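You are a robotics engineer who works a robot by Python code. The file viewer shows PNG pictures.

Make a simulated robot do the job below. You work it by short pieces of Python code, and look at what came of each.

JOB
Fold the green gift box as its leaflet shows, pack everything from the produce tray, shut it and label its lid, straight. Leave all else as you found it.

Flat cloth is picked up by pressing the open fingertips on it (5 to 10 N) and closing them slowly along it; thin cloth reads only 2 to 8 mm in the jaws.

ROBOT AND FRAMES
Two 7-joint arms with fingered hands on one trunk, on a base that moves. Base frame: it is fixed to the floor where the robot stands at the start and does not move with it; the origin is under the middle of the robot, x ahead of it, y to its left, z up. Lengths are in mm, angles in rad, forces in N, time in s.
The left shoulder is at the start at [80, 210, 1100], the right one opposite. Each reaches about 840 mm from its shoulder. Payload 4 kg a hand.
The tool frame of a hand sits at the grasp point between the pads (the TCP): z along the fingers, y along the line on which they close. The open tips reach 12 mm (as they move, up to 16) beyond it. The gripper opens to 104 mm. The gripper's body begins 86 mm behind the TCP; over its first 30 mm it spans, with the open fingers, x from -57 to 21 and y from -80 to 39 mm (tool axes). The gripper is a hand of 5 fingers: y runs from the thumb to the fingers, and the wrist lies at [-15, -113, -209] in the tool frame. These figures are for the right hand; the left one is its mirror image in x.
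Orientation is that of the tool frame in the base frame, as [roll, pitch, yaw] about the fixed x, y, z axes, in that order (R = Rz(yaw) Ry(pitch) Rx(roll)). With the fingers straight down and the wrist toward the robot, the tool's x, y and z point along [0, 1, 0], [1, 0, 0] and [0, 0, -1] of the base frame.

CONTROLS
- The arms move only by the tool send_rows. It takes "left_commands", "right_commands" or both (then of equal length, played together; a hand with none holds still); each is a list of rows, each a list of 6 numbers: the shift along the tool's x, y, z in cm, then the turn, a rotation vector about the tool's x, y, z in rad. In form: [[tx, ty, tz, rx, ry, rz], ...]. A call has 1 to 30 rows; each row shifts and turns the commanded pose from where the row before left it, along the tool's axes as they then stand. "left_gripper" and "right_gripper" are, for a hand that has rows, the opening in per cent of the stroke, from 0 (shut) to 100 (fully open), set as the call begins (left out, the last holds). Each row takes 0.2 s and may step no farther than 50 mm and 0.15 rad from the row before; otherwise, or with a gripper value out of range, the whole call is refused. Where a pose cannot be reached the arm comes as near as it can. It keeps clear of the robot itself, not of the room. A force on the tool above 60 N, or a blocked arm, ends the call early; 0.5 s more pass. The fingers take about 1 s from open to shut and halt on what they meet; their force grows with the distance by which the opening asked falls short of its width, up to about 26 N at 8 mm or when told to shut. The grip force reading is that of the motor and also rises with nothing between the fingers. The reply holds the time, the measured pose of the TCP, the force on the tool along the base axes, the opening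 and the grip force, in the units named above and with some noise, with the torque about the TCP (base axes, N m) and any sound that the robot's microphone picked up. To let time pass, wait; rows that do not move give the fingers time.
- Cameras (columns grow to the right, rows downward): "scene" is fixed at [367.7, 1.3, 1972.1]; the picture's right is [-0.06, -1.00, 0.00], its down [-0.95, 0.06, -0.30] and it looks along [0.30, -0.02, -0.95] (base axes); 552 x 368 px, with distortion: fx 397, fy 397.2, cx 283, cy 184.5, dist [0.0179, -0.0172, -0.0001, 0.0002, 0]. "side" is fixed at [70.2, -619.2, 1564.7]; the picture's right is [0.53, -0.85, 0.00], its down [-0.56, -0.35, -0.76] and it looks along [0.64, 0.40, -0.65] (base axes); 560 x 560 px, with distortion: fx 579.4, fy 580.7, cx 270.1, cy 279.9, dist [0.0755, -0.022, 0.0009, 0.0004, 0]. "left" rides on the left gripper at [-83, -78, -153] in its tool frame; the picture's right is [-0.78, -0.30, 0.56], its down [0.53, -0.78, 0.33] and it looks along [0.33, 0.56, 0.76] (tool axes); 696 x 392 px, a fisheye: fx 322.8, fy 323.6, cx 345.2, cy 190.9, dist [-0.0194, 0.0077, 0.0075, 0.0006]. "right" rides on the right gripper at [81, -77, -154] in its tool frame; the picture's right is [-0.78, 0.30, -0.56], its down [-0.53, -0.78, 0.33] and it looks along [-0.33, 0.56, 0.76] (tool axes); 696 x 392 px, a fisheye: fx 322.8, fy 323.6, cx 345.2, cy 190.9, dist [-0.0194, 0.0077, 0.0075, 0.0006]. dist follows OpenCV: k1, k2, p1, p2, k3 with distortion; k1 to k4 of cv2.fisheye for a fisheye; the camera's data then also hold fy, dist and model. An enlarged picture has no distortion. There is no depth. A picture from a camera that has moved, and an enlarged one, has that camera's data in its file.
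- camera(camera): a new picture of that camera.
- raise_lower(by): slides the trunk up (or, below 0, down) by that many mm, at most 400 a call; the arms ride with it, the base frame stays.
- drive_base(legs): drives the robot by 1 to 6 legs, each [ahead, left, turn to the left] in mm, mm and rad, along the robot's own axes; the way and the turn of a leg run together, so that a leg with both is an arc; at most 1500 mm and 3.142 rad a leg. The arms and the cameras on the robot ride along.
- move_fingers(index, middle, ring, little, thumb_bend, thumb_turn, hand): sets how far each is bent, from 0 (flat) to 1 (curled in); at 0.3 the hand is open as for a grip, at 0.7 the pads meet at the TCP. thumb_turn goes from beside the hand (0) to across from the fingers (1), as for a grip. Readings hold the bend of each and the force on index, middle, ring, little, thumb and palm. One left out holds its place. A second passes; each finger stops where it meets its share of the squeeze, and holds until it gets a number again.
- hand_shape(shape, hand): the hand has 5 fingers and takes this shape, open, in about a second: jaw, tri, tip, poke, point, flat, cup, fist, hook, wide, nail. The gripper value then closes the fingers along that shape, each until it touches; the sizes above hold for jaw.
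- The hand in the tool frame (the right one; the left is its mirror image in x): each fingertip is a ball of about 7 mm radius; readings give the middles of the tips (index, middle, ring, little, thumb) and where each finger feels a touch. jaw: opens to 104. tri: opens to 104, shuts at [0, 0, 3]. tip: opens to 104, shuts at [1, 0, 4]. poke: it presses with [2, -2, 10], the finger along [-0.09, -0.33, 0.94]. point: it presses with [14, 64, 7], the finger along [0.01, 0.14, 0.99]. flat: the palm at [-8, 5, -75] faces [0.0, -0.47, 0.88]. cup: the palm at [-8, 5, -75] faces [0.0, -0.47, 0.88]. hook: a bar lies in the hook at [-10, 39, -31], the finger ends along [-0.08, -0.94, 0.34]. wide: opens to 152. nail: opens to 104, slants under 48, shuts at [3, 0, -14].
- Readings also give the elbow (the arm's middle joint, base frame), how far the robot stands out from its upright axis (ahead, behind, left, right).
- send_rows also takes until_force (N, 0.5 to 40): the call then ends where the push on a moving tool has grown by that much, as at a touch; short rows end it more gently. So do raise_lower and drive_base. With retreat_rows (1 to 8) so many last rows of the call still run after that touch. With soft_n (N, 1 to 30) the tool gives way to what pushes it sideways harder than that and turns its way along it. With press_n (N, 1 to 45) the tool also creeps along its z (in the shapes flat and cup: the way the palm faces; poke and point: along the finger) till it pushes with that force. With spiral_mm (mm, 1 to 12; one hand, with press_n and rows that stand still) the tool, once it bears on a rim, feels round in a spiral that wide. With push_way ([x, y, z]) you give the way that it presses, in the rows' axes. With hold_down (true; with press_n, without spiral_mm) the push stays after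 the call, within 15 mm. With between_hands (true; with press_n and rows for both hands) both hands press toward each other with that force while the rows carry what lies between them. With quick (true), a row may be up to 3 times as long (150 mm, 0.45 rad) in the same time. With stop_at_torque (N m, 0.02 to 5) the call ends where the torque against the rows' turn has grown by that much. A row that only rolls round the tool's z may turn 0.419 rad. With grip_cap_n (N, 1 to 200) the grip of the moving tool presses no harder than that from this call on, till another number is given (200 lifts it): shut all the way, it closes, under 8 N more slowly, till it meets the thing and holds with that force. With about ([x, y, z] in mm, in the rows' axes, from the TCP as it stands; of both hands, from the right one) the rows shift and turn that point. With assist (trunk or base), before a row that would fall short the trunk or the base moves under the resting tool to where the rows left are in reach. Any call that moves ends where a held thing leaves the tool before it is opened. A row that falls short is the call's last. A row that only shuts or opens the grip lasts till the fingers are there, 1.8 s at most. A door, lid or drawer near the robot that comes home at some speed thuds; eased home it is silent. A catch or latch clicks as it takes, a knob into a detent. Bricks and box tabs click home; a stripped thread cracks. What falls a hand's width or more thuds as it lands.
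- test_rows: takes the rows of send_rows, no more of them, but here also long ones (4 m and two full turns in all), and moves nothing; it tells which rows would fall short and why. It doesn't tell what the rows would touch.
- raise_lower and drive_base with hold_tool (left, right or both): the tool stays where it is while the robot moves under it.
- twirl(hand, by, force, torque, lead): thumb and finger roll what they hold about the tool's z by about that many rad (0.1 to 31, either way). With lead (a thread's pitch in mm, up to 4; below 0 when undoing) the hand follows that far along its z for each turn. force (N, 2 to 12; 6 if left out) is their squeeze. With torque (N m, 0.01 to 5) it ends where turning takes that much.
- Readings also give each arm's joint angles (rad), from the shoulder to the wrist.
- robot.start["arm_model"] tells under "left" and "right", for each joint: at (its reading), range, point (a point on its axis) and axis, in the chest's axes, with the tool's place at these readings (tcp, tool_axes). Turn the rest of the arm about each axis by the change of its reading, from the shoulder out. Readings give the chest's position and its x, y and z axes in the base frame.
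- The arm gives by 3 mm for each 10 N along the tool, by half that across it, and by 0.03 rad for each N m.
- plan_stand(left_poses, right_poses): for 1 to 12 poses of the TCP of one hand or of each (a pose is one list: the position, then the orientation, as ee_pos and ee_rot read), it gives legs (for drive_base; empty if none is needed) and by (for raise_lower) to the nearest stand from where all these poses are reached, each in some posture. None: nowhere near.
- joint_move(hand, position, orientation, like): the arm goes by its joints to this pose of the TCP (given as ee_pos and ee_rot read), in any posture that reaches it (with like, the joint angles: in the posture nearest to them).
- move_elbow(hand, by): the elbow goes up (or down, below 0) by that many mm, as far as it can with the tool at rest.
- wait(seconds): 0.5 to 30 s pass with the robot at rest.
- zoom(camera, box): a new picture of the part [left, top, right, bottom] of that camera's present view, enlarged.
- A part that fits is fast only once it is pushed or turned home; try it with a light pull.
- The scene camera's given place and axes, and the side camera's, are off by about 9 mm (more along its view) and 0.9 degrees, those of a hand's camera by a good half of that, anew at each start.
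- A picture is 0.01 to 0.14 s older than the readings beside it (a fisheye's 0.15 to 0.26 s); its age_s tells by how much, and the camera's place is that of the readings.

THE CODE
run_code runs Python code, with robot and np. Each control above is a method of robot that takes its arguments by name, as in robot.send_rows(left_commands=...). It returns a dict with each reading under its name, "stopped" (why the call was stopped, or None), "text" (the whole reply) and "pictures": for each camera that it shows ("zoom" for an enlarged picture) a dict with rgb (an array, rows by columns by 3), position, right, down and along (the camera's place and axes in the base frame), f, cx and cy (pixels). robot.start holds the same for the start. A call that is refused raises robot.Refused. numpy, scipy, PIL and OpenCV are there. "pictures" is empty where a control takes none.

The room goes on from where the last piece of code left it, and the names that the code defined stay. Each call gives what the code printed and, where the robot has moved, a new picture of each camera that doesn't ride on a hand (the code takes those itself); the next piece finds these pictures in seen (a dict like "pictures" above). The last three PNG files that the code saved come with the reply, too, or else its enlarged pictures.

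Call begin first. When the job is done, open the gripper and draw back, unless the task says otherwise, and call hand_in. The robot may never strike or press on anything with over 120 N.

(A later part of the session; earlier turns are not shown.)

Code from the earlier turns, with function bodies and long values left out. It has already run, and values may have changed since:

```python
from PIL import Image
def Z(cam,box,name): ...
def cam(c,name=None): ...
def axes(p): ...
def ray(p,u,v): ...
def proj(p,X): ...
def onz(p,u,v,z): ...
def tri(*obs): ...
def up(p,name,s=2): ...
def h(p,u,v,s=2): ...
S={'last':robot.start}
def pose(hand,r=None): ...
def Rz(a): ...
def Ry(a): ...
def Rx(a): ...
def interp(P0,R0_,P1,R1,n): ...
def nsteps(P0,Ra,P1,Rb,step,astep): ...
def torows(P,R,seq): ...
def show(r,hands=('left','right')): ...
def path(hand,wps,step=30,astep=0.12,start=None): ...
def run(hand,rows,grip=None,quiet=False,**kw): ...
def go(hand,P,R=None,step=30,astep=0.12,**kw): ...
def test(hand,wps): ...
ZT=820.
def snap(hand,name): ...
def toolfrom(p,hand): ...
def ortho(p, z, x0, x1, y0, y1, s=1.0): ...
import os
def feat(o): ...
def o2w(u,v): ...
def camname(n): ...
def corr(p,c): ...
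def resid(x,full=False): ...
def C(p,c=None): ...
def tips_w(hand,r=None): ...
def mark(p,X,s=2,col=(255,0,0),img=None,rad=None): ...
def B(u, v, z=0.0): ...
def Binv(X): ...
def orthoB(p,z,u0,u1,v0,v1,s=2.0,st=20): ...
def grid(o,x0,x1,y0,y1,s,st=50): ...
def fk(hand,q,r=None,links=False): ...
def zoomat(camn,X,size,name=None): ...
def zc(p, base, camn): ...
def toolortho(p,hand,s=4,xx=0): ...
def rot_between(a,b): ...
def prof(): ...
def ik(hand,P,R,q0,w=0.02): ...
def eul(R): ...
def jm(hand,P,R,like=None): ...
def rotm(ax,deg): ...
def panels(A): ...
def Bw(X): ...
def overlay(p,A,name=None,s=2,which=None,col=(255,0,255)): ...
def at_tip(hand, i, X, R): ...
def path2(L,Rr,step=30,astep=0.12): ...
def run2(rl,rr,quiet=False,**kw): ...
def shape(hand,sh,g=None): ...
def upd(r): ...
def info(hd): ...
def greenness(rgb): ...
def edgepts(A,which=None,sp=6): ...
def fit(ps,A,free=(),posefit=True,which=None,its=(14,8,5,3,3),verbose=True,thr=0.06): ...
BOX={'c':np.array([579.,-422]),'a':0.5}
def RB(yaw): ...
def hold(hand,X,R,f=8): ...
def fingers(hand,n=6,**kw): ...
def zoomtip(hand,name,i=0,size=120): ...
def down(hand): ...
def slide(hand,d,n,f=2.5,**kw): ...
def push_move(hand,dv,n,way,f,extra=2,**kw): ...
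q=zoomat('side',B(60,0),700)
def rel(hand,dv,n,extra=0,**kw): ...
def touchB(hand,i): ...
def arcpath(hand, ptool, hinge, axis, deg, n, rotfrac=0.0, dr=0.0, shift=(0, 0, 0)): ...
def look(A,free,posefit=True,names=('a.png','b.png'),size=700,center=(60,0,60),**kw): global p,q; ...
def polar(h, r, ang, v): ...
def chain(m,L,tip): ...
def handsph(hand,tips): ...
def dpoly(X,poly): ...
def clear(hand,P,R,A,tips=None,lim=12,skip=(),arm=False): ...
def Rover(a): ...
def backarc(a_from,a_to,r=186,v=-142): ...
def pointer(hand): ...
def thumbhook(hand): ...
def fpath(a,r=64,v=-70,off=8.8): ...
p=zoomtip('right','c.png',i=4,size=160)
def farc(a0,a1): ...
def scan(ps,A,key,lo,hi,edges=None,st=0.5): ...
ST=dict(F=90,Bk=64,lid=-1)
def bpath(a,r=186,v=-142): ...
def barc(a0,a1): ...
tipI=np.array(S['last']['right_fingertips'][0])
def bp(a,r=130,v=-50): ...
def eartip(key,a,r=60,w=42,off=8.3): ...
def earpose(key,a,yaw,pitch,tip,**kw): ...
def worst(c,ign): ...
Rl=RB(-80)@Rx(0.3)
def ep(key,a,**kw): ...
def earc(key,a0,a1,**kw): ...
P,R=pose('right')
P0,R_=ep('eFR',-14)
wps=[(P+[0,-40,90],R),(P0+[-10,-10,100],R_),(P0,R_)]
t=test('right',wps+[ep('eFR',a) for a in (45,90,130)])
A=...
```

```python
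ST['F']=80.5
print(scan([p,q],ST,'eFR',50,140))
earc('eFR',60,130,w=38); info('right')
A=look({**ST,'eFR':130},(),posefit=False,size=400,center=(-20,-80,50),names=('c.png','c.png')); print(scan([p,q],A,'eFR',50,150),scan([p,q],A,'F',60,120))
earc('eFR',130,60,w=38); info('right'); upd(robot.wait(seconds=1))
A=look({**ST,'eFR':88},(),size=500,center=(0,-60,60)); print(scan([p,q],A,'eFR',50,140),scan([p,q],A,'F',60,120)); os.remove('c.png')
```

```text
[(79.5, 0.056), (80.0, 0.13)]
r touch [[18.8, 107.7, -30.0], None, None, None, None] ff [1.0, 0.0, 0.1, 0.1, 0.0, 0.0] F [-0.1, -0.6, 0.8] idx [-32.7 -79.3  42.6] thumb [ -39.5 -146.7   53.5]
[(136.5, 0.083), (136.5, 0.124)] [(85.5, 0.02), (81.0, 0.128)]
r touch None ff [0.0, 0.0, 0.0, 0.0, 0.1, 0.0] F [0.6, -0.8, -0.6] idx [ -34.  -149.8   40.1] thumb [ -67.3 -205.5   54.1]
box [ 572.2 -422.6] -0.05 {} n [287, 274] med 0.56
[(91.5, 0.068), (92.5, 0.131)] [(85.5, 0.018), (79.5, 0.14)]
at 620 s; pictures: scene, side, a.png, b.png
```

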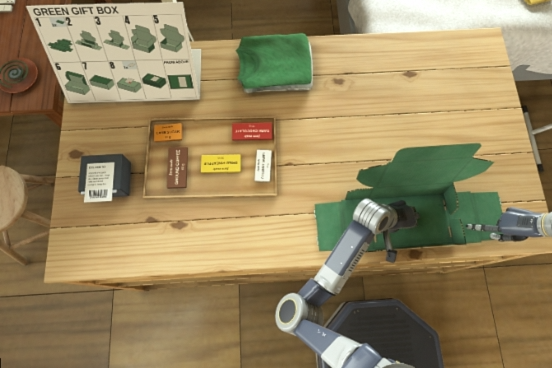

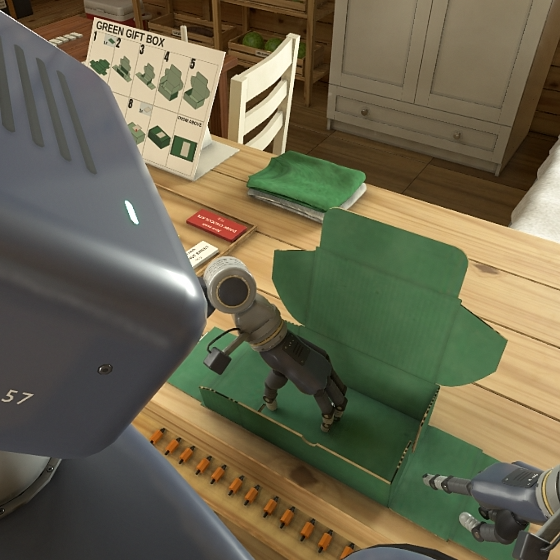

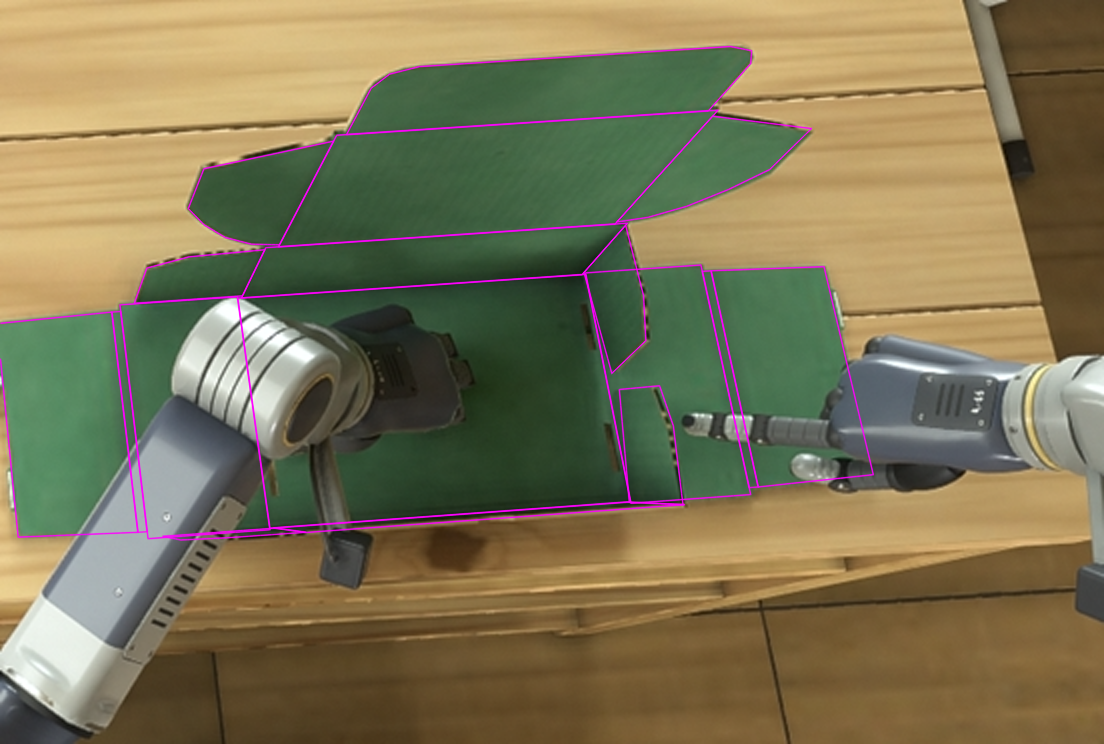

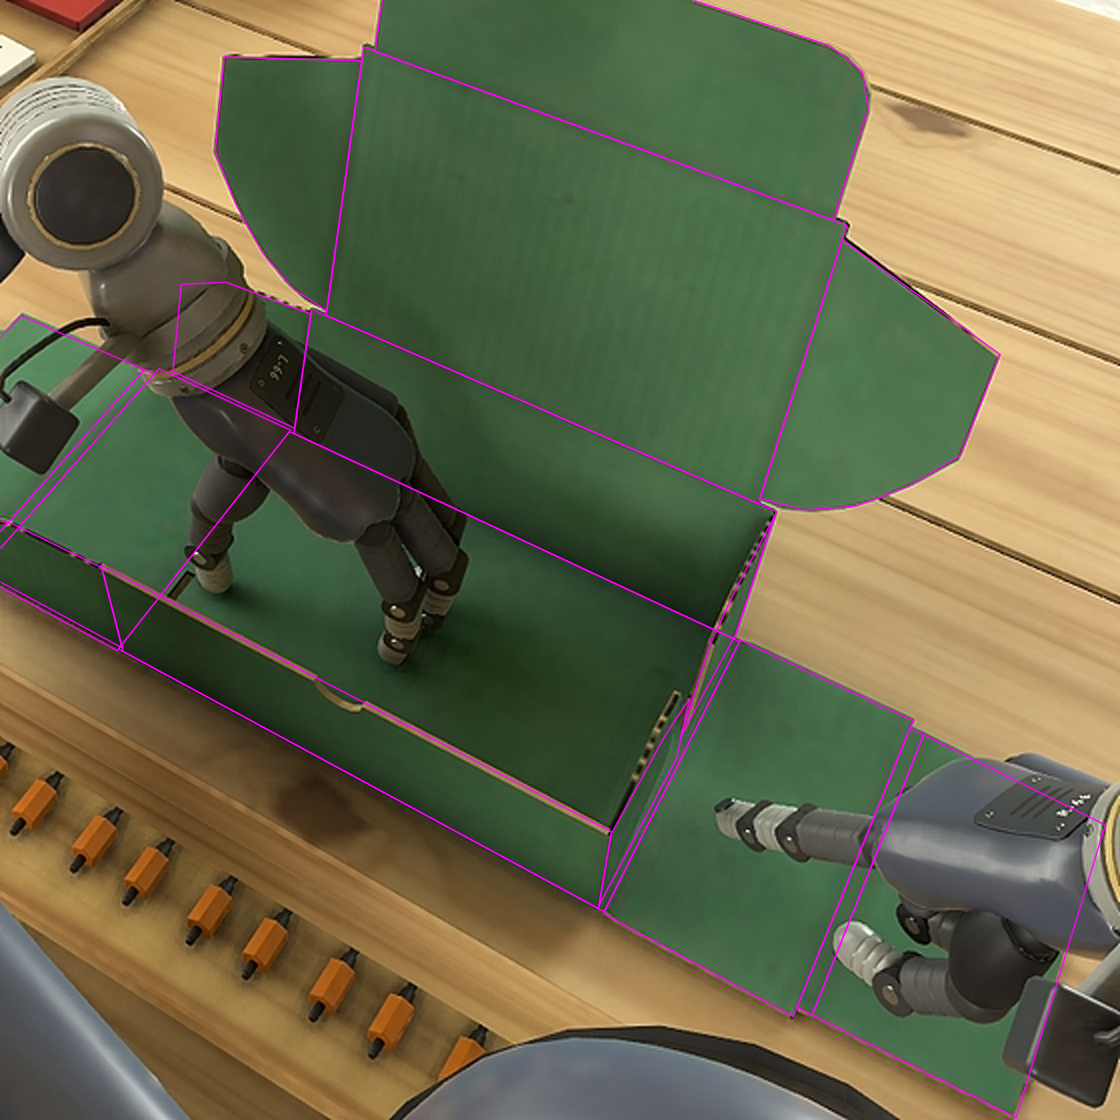

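```python
ST.update(F=79.5,eFR=92)
P,R=pose('right'); go('right',P+[0,-50,110],R,quiet=True)
shape('right','jaw',70)
P,R=pose('left'); run('left',path('left',[(P+[0,0,110],R),(B(-10,260,170),RB(-70))]),quiet=True)
pointer('left'); tipIL=np.array(S['last']['left_fingertips'][0])
Rr=RB(80)@Rx(0.3)
print(clear('right',B(-12,-30,13),Rr,ST,skip=('base',),lim=15,arm=True))
go('right',B(-12,-30,125),Rr,quiet=True)
hold('right',B(-12,-30,2),Rr,f=12)
P0,R_=ep('eBL',-12)
wps=[(P0+[0,50,60],R_),(P0+[0,50,0],R_),(P0,R_)]
t=test('left',wps+[ep('eBL',a) for a in (45,90,130)])
if 'every row' in t['text']:
    run('left',path('left',wps),quiet=True); info('left')
    earc('eBL',-12,45); info('left')
    earc('eBL',45,120); info('left')
    A=look({**ST,'eBL':122},(),posefit=False,size=400,center=(20,80,50),names=('c.png','c.png')); print(scan([p,q],A,'eBL',50,150))
    earc('eBL',120,60); info('left'); upd(robot.wait(seconds=1))
    A=look({**ST,'eBL':88},('Bk',),size=560,center=(20,40,80)); print(scan([p,q],A,'eBL',50,140))
```

```text
0 [[-12.1, 95.8, -24.6], [9.0, -7.2, -57.3], [25.3, -10.3, -62.3], [36.7, -9.7, -66.8], [-17.6, 31.0, -27.4]] [0.0, 1.0, 1.0, 1.0, 0.99, 0.87]
{'index3-table': 2, 'middle3-table': 1, 'ring3-table': 6, 'thumb3-table': 3}
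r touch [None, [-7.9, 42.5, 11.9], None, None, [4.3, -50.2, 11.3]] ff [0.1, 11.4, 0.1, 0.0, 0.7, 0.0] F [-1.2, -2.5, 12.3] idx [-9.7 15.   9.8] thumb [-18.7 -73.2  10.5]
every row is in reach
left fingertips at the last pose, as now bent (base frame): [[605.0, -341.0, 862.0], [585.0, -245.0, 912.0], [598.0, -236.0, 918.0], [609.0, -232.0, 922.0], [573.0, -285.0, 876.0]]
l touch None ff [0.0, 0.0, 0.1, 0.0, 0.0, 0.0] F [0.6, -0.2, -0.4] idx [105.9 174.4  44.5] thumb [ 95.  237.   58.6]
l touch [[-18.7, 105.3, -28.3], None, None, None, None] ff [1.3, 0.0, 0.1, 0.0, 0.1, 0.1] F [1.0, 1.5, -0.6] idx [ 43.1 159.6  42.6] thumb [ 21.8 222.1  55.3]
l touch [[-14.3, 105.6, -26.9], None, None, None, None] ff [0.9, 0.1, 0.0, 0.0, 0.1, 0.0] F [-0.5, 0.9, 0.0] idx [23.5 87.8 44. ] thumb [ -2.9 147.2  55.7]
[(134.0, 0.1), (134.0, 0.091)]
l touch None ff [0.1, 0.0, 0.0, 0.1, 0.0, 0.0] F [-0.5, 0.6, 0.6] idx [ 37.  153.8  42.9] thumb [ 11.4 212.4  56.4]
box [ 572.6 -422.2] -0.18 {'Bk': 81.4} n [314, 287] med 0.47
[(85.0, 0.129), (83.5, 0.093)]
at 655 s; pictures: scene, side, c.png, a.png, b.png
```

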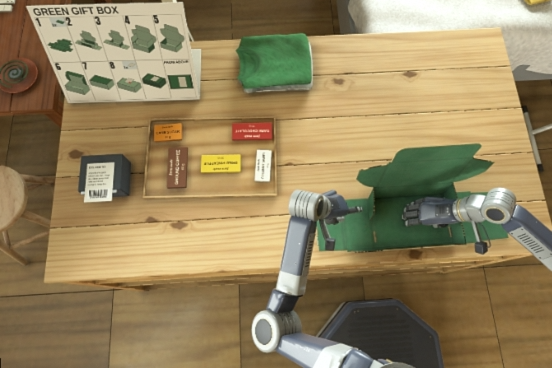

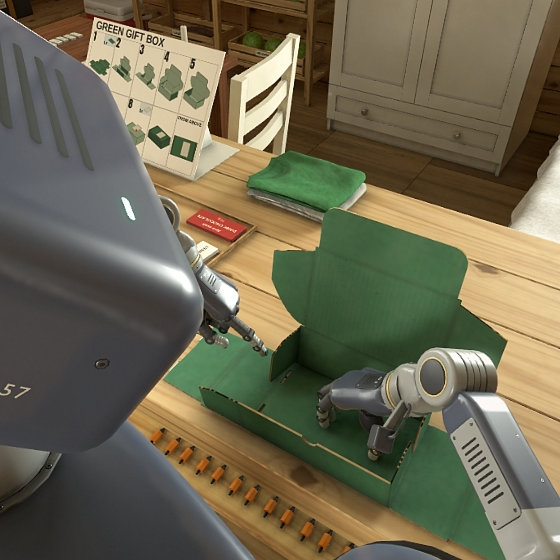

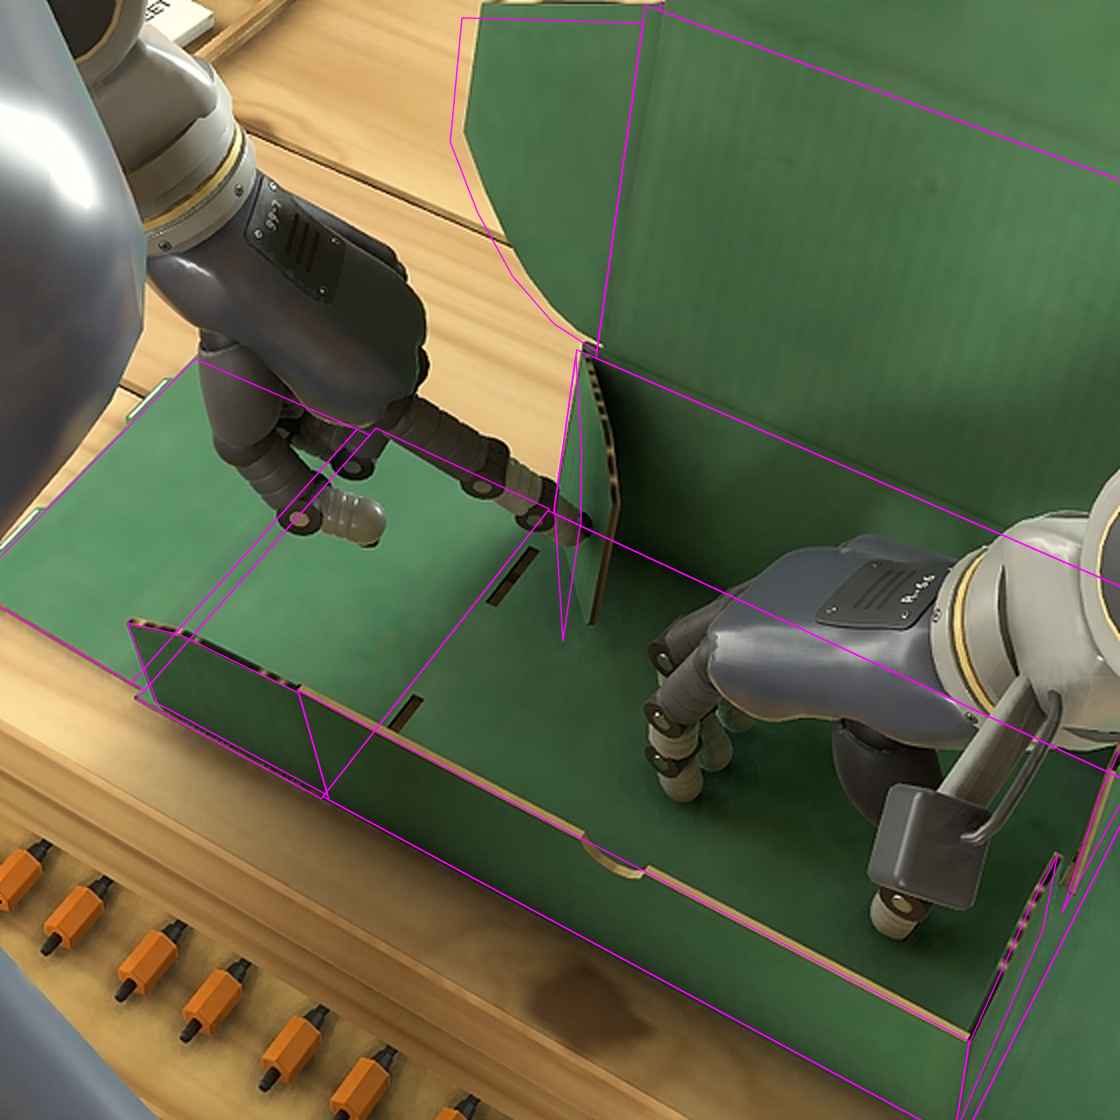

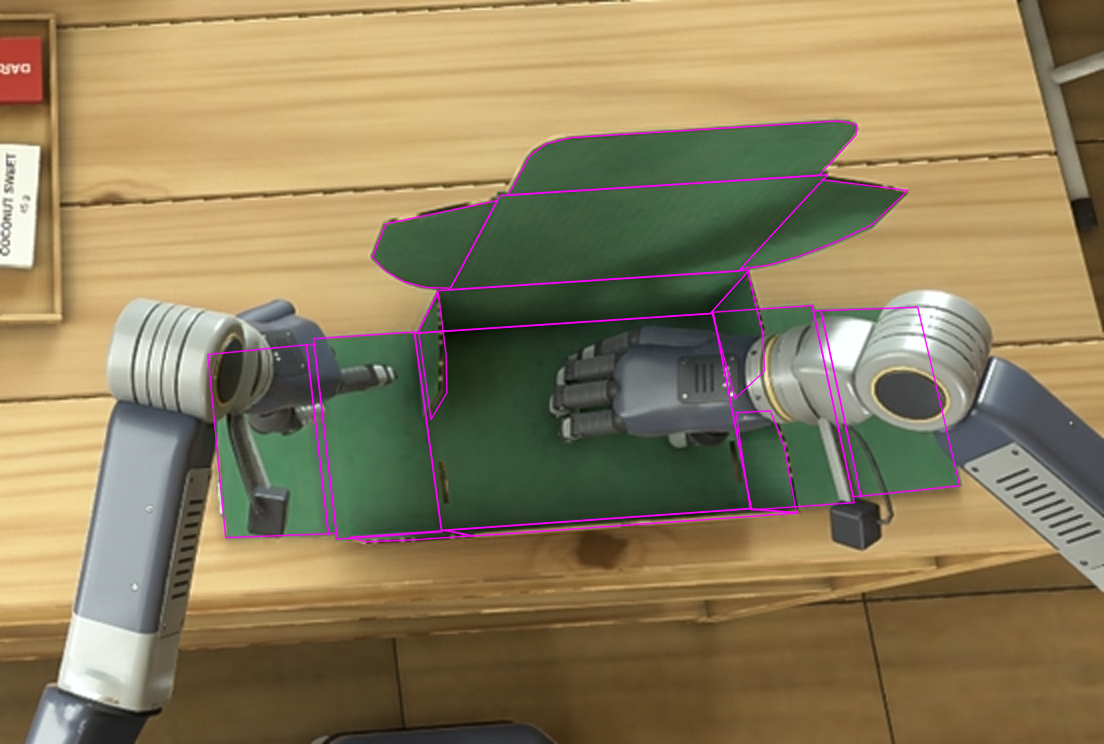

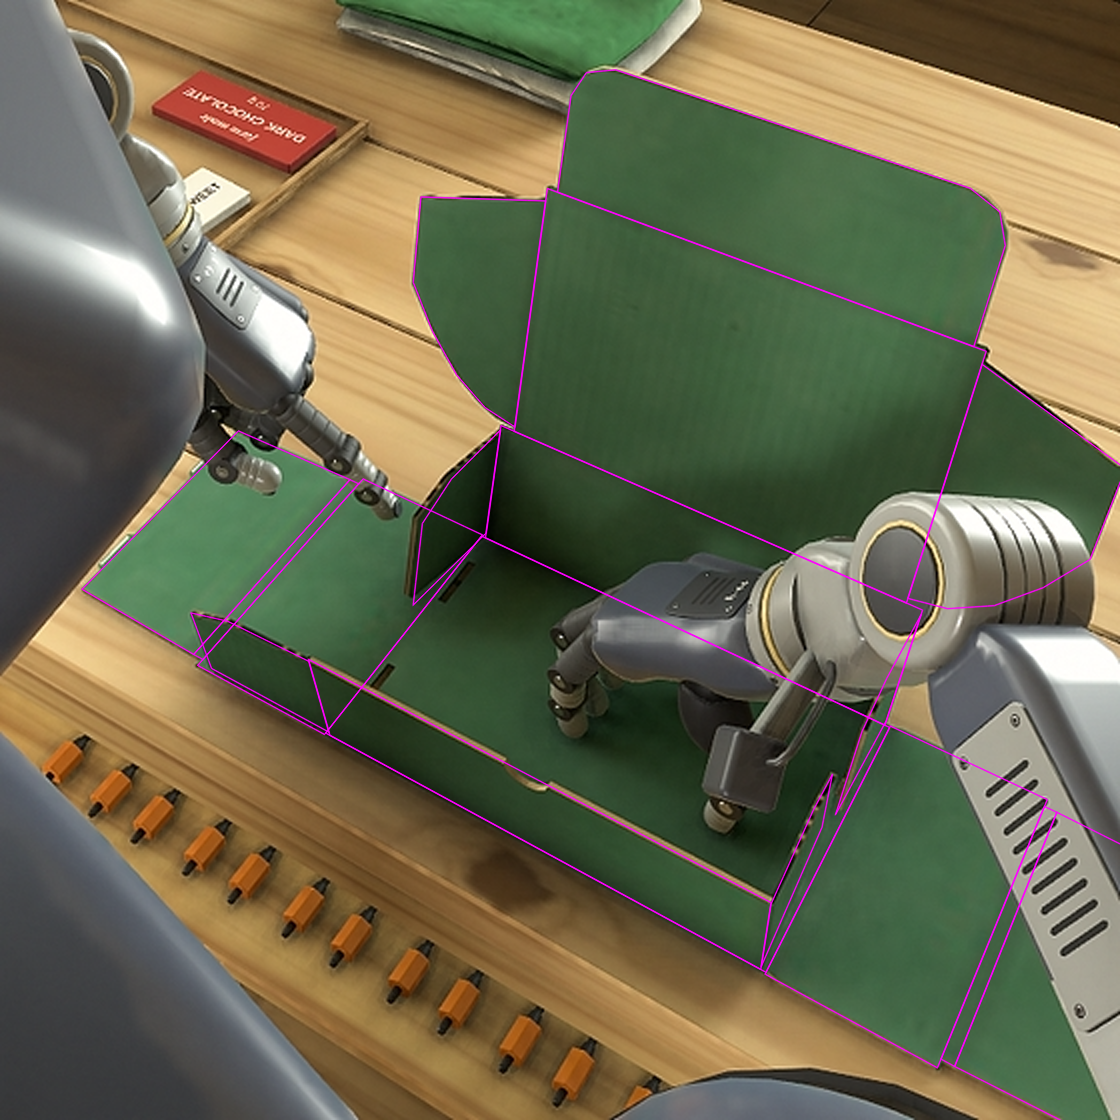

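```python
earc('eBL',60,126); info('left'); upd(robot.wait(seconds=1.5))
earc('eBL',126,60); upd(robot.wait(seconds=0.5))
A=look({**ST,'eBL':88},('Bk',),size=560,center=(20,40,80),names=('c.png','c.png')); s_=scan([p,q],A,'eBL',50,140); print(s_); ST.update(Bk=A['Bk'],eBL=s_[0][0])
P,R=pose('left')
P0,R_=ep('eFL',-14)
wps=[(P+[0,40,90],R),(P0+[-10,10,100],R_),(P0,R_)]
t=test('left',wps+[ep('eFL',a) for a in (45,90,130)])
if 'every row' in t['text']:
    run('left',path('left',wps),quiet=True); info('left')
    earc('eFL',-14,45,w=38); info('left')
    earc('eFL',45,120,w=38); info('left')
    A=look({**ST,'eFL':125},(),posefit=False,size=400,center=(-20,80,50),names=('c.png','c.png')); print(scan([p,q],A,'eFL',50,150),scan([p,q],A,'F',60,120))
    earc('eFL',120,60,w=38); info('left'); upd(robot.wait(seconds=1))
    A=look({**ST,'eFL':88},(),size=500,center=(0,60,60)); print(scan([p,q],A,'eFL',50,140),scan([p,q],A,'F',60,120)); os.remove('c.png')
```

```text
l touch [[-7.9, 102.4, -21.6], None, None, None, None] ff [0.7, 0.1, 0.0, 0.0, 0.0, 0.0] F [-0.4, 0.5, -0.1] idx [26.7 87.9 40. ] thumb [ -4.5 142.1  55.5]
box [ 572.6 -422.3] -0.17 {'Bk': 79.5} n [317, 277] med 0.46
[(96.5, 0.133), (95.0, 0.093)]
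every row is in reach
left fingertips at the last pose, as now bent (base frame): [[541.0, -341.0, 861.0], [559.0, -244.0, 911.0], [574.0, -242.0, 916.0], [586.0, -242.0, 921.0], [533.0, -277.0, 874.0]]
l touch None ff [0.1, 0.0, 0.0, 0.0, 0.0, 0.0] F [-0.3, -0.1, -0.1] idx [-108.1  171.4   38.9] thumb [-157.1  212.    52.8]
l touch [[-9.2, 104.3, -23.4], None, None, None, None] ff [1.1, 0.1, 0.1, 0.0, 0.0, 0.0] F [-1.0, 0.4, 0.5] idx [-47.5 163.7  38.4] thumb [-82.5 215.   52.8]
l touch [[-20.9, 98.3, -16.8], None, None, None, None] ff [0.7, 0.1, 0.0, 0.0, 0.0, 0.0] F [0.7, 1.4, 0.6] idx [-32.1  98.7  33.3] thumb [-38.7 155.5  53.5]
[(116.0, 0.105), (124.0, 0.129)] [(102.5, 0.017), (81.5, 0.139)]
l touch None ff [0.1, 0.0, 0.0, 0.0, 0.1, 0.1] F [0.1, -0.6, 0.8] idx [-34.7 151.2  38.2] thumb [-66.3 205.8  52.4]
box [ 572.5 -422.4] -0.21 {} n [274, 236] med 0.46
[(87.0, 0.099), (88.0, 0.127)] [(119.5, 0.018), (82.0, 0.139)]
at 678 s; pictures: scene, side, a.png, b.png
```

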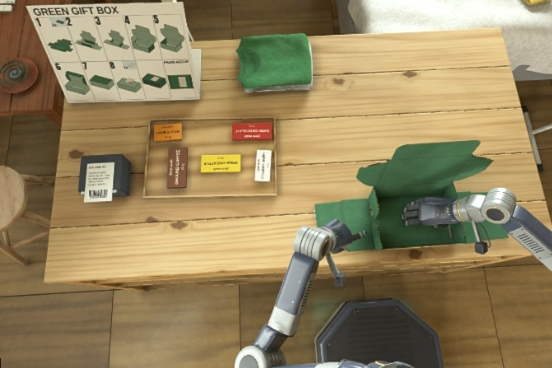

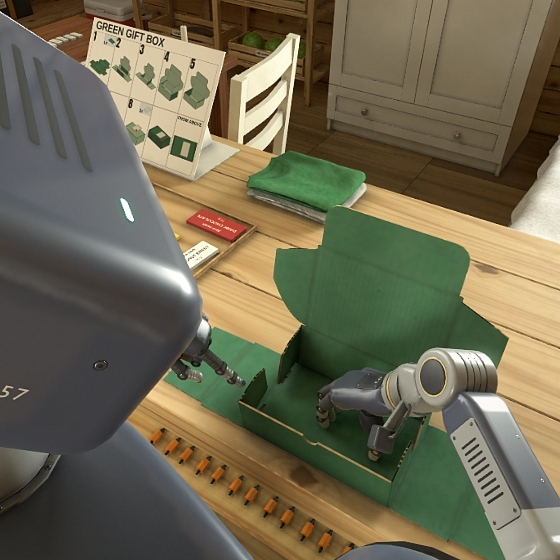

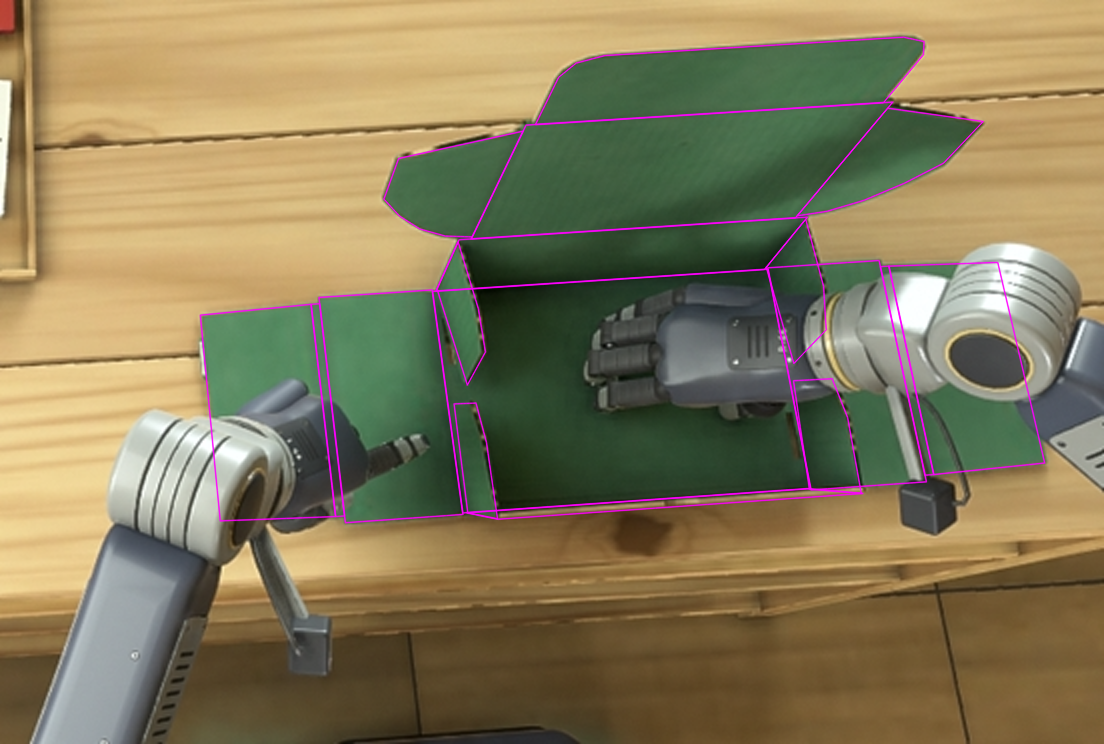

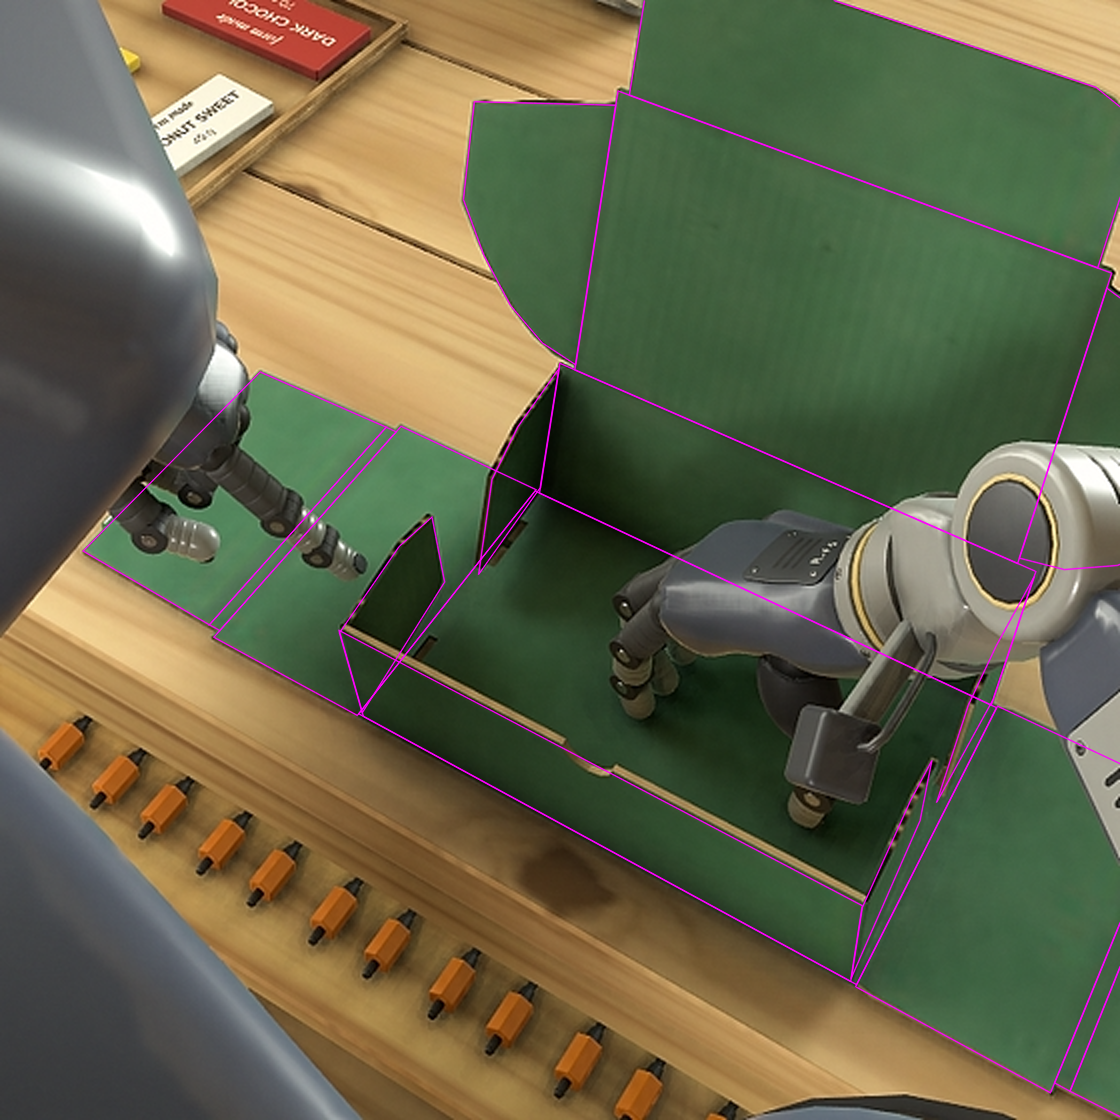

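```python
ST.update(F=81.5,eFL=87.5,eBL=96,Bk=79.5)
P,R=pose('left'); go('left',P+[0,80,120],R,quiet=True)
Rr=RB(85)@Ry(10)
go('right',B(-40,-10,20),Rr,step=10,quiet=True); info('right')
print(clear('right',B(-68,-10,20),Rr,ST,skip=('base',),lim=10))
go('right',B(-68-72,-10,20),Rr,step=5,quiet=True); info('right')
go('right',B(-68-72+30,-10,25),Rr,step=10,quiet=True)
BOX['c']=BOX['c']+[-72,0]
A=look(ST,('Bk',),size=700,center=(0,0,60)); print(scan([p,q],A,'F',60,120))
Image.fromarray(grid(ortho(p,ZT,380,620,-760,-100,2),380,620,-760,-100,2,20)).save('c.png')
```

```text
r touch [None, [-15.5, 41.9, 12.6], None, None, None] ff [0.1, 5.6, 0.1, 0.0, 0.0, 0.1] F [1.8, -1.1, 6.1] idx [-42.2  30.8  13.1] thumb [-44.9 -57.4  12.5]
{'index1-F': 9, 'index2-F': 4, 'index3-F': 0, 'thumb1-F': -1, 'thumb2-F': -6, 'thumb3-F': -6, 'middle3-table': 6, 'ring3-table': 9, 'thumb3-table': 9}
r touch None ff [0.3, 0.1, 0.0, 0.0, 0.1, 0.0] F [1.5, 0.5, -0.4] idx [-143.8   37.4   18.4] thumb [-145.1  -52.3   18.2]
box [ 497.4 -422.8] -1.88 {'Bk': 83.5} n [311, 285] med 0.32
[(91.5, 0.021), (80.5, 0.145)]
at 687 s; pictures: scene, side, a.png, b.png, c.png
```

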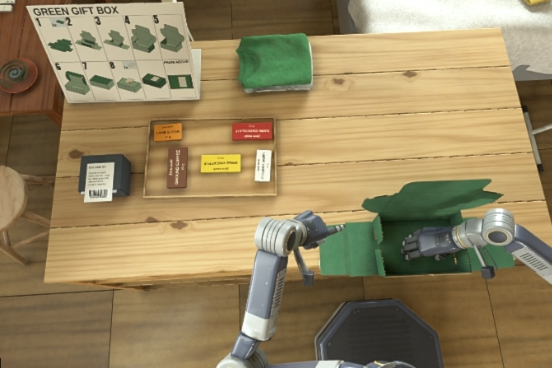

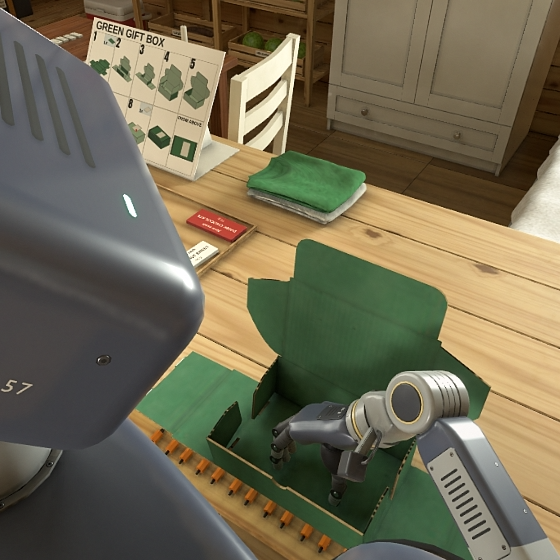

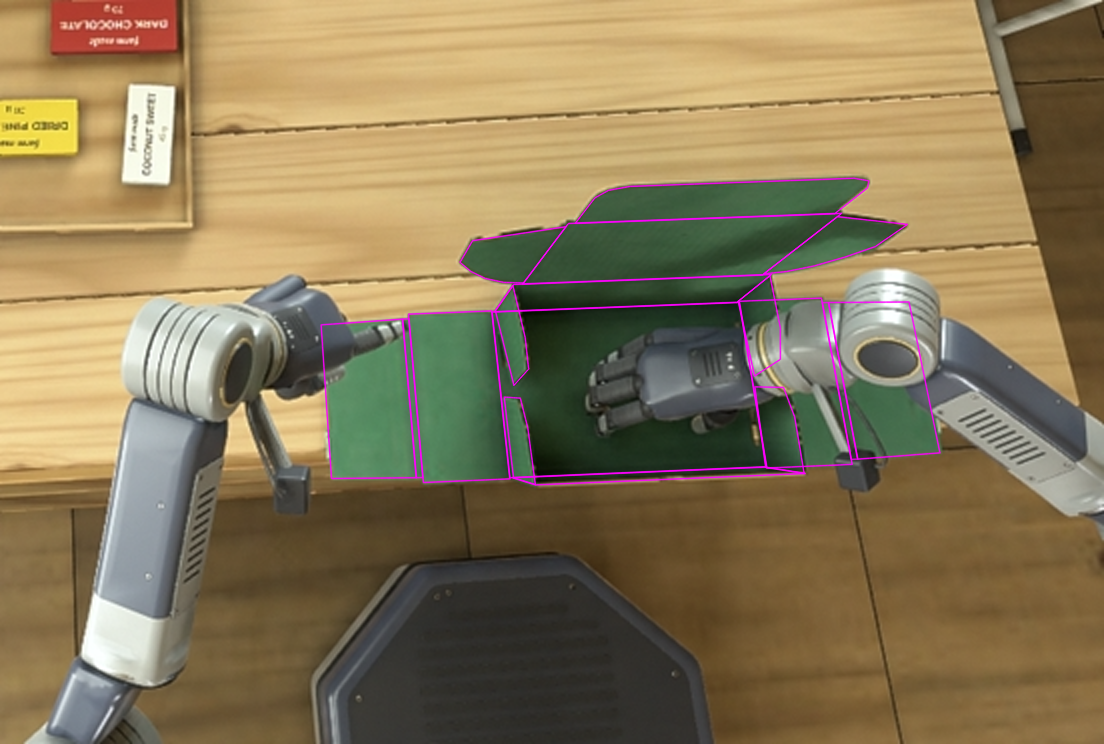

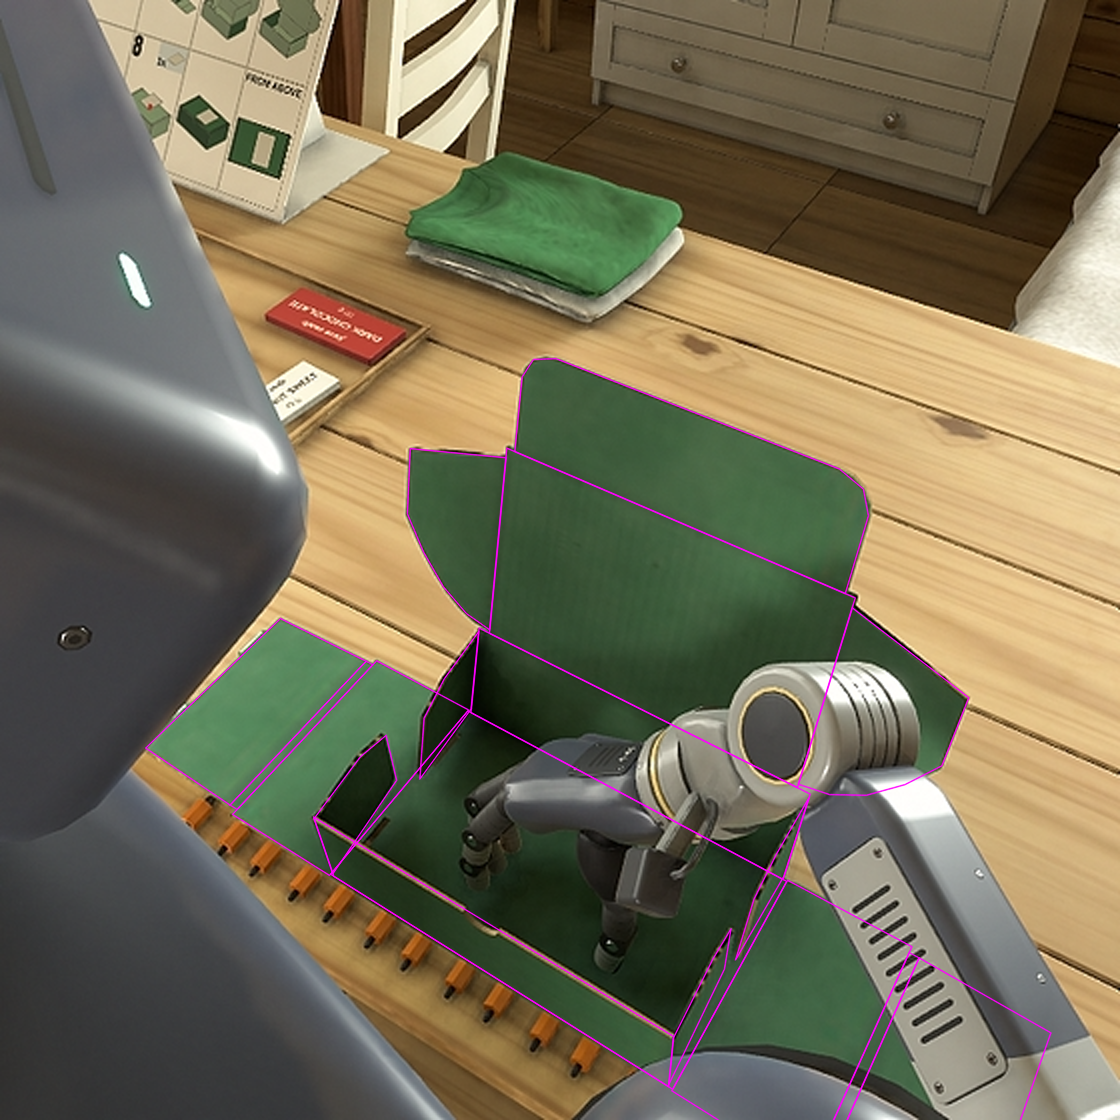

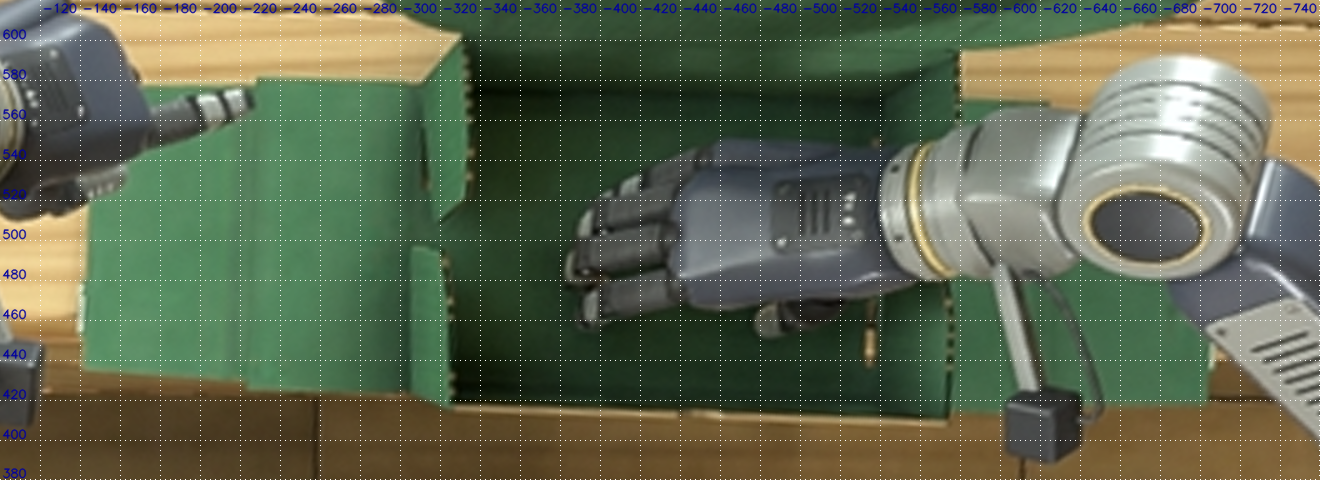

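```python
ST.update(F=80.5,Bk=83.5)
Rr=RB(80)@Rx(-0.3)
go('right',B(-2,-25,35),Rr,step=10,quiet=True)
hold('right',B(-2,-25,2),Rr,f=12)
thumbhook('left'); tipTL=np.array(S['last']['left_fingertips'][4])
def sp(s,a,tip,r=140,u=None,off=8.8):
    t=np.radians(a); v=s*(118+r*np.cos(t)+off*np.sin(t)); w=1.5+r*np.sin(t)-off*np.cos(t)
    if u is None: u=np.interp(a,[8,30],[-63,-25])
    R=RB(-s*np.interp(a,[5,45],[35,85]))@Rx(np.interp(a,[30,80],[-16,-8]))
    return (B(u,v,w)-R@tip,R)
for a in (-4,0,10,20,30,45,60,75,90,97): 
    print(a,sp(1,a,tipTL)[0]+sp(1,a,tipTL)[1]@tipTL,clear('left',*sp(1,a,tipTL),{**ST,'sL':min(max(a-5,0),90),'rL':min(max(a,0),5),'iL':min(max(a,0),5)},arm=True))
P0,R_=sp(1,-4,tipTL,u=-95)
wps=[(P0+[0,0,90],R_),(P0,R_)]
test('left',wps+[sp(1,a,tipTL) for a in (0,20,45,70,95)]);
```

```text
r touch [None, [-7.2, 43.9, 12.5], None, None, [4.2, -49.5, 11.4]] ff [0.1, 5.6, 0.0, 0.0, 7.3, 0.0] F [0.2, 0.2, 13.9] idx [-0.5 16.9 11.5] thumb [ -9.4 -71.3  12.1]
3 [[-10.8, 96.0, -24.3], [11.0, 105.5, -18.7], [32.8, 96.9, -23.6], [53.4, 76.6, -37.3], [-2.6, -30.5, -15.3]] [0.0, 0.0, 0.0, 0.0, 0.41, 1.0]
-4 [ 442.8 -163.8  803. ] {'thumb2-iL': 9, 'thumb3-iL': 6}
0 [ 442.9 -162.9  812.7] {'thumb2-iL': 7, 'thumb3-iL': -3}
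10 [ 446.3 -163.6  837.1] {'thumb2-iL': 2, 'thumb3-iL': -4}
20 [ 463.4 -169.   861.1] {'thumb1-iL': 10, 'thumb2-iL': -10, 'thumb3-iL': -4}
30 [ 480.4 -178.4  883.9] {'thumb1-iL': 10, 'thumb2-iL': -4, 'thumb3-iL': -2}
45 [ 479.7 -198.9  914.3] {'thumb2-iL': 6, 'thumb3-iL': -2}
60 [ 478.8 -226.4  938.3] {'thumb2-iL': 11, 'thumb3-iL': -2}
75 [ 477.7 -259.3  954.5] {'thumb3-iL': -2}
90 [ 476.5 -295.2  961.5] {'thumb3-iL': -2}
97 [ 476.  -312.3  961.5] {'thumb3-iL': -7}
every row is in reach
left fingertips at the last pose, as now bent (base frame): [[474.0, -432.0, 989.0], [496.0, -441.0, 985.0], [518.0, -430.0, 988.0], [536.0, -407.0, 998.0], [476.0, -308.0, 961.0]]
at 704 s; pictures: scene, side
```

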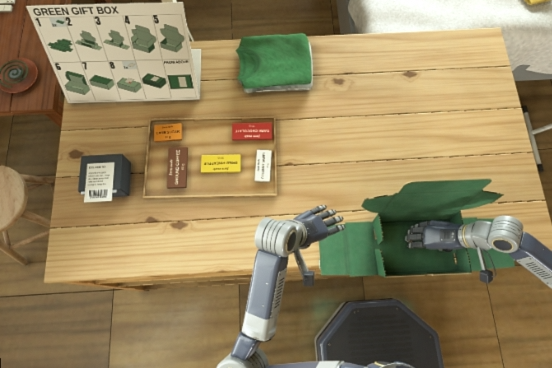

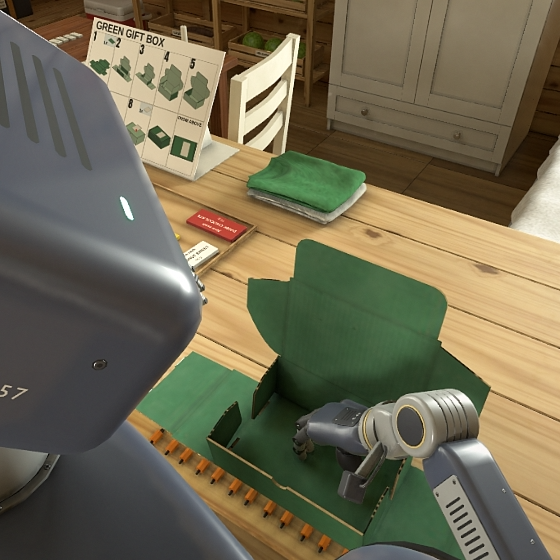

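```python
def sp(s,a,tip,r=146,u=None,off=8.8,u0=-62):
    t=np.radians(a); v=s*(118+r*np.cos(t)+off*np.sin(t)); w=1.5+r*np.sin(t)-off*np.cos(t)
    if u is None: u=np.interp(a,[5,15,30,55],[u0,-58,-55,-30])
    R=RB(-s*np.interp(a,[5,45],[40,85]))@Rx(np.interp(a,[30,80],[-16,-8]))
    return (B(u,v,w)-R@tip,R)
P0,R_=sp(1,-3,tipTL,u=-95)
run('left',path('left',[(P0+[0,0,90],R_),(P0,R_)]),quiet=True); info('left')
r=go('left',*sp(1,-3,tipTL),step=2,until_force=2.5,quiet=True); info('left'); print(r['stopped'])
zoomtip('left','c.png',i=4,size=160)
run('left',path('left',[sp(1,a,tipTL) for a in np.arange(-1,16,2)],step=6),quiet=True); info('left')
zoomtip('left','a.png',i=4,size=160)
```

```text
l touch None ff [0.0, 0.0, 0.0, 0.0, 0.1, 0.1] F [-0.3, -1.0, 0.6] idx [ -9.1 181.1  30. ] thumb [-95.1 263.9 -13.5]
l touch [None, None, None, None, [4.7, -40.4, -34.4]] ff [0.0, 0.0, 0.0, 0.1, 1.3, 0.0] F [-2.5, 0.6, -1.4] idx [ 22.5 181.   28. ] thumb [-63.6 263.8 -15.5]
None
l touch [None, None, None, None, [-3.5, -26.6, -21.2]] ff [0.0, 0.1, 0.0, 0.0, 1.1, 0.0] F [-0.4, -0.5, -1.1] idx [ 11.6 163.4  72.4] thumb [-55.6 262.3  29.4]
at 713 s; pictures: scene, side, c.png, a.png
```

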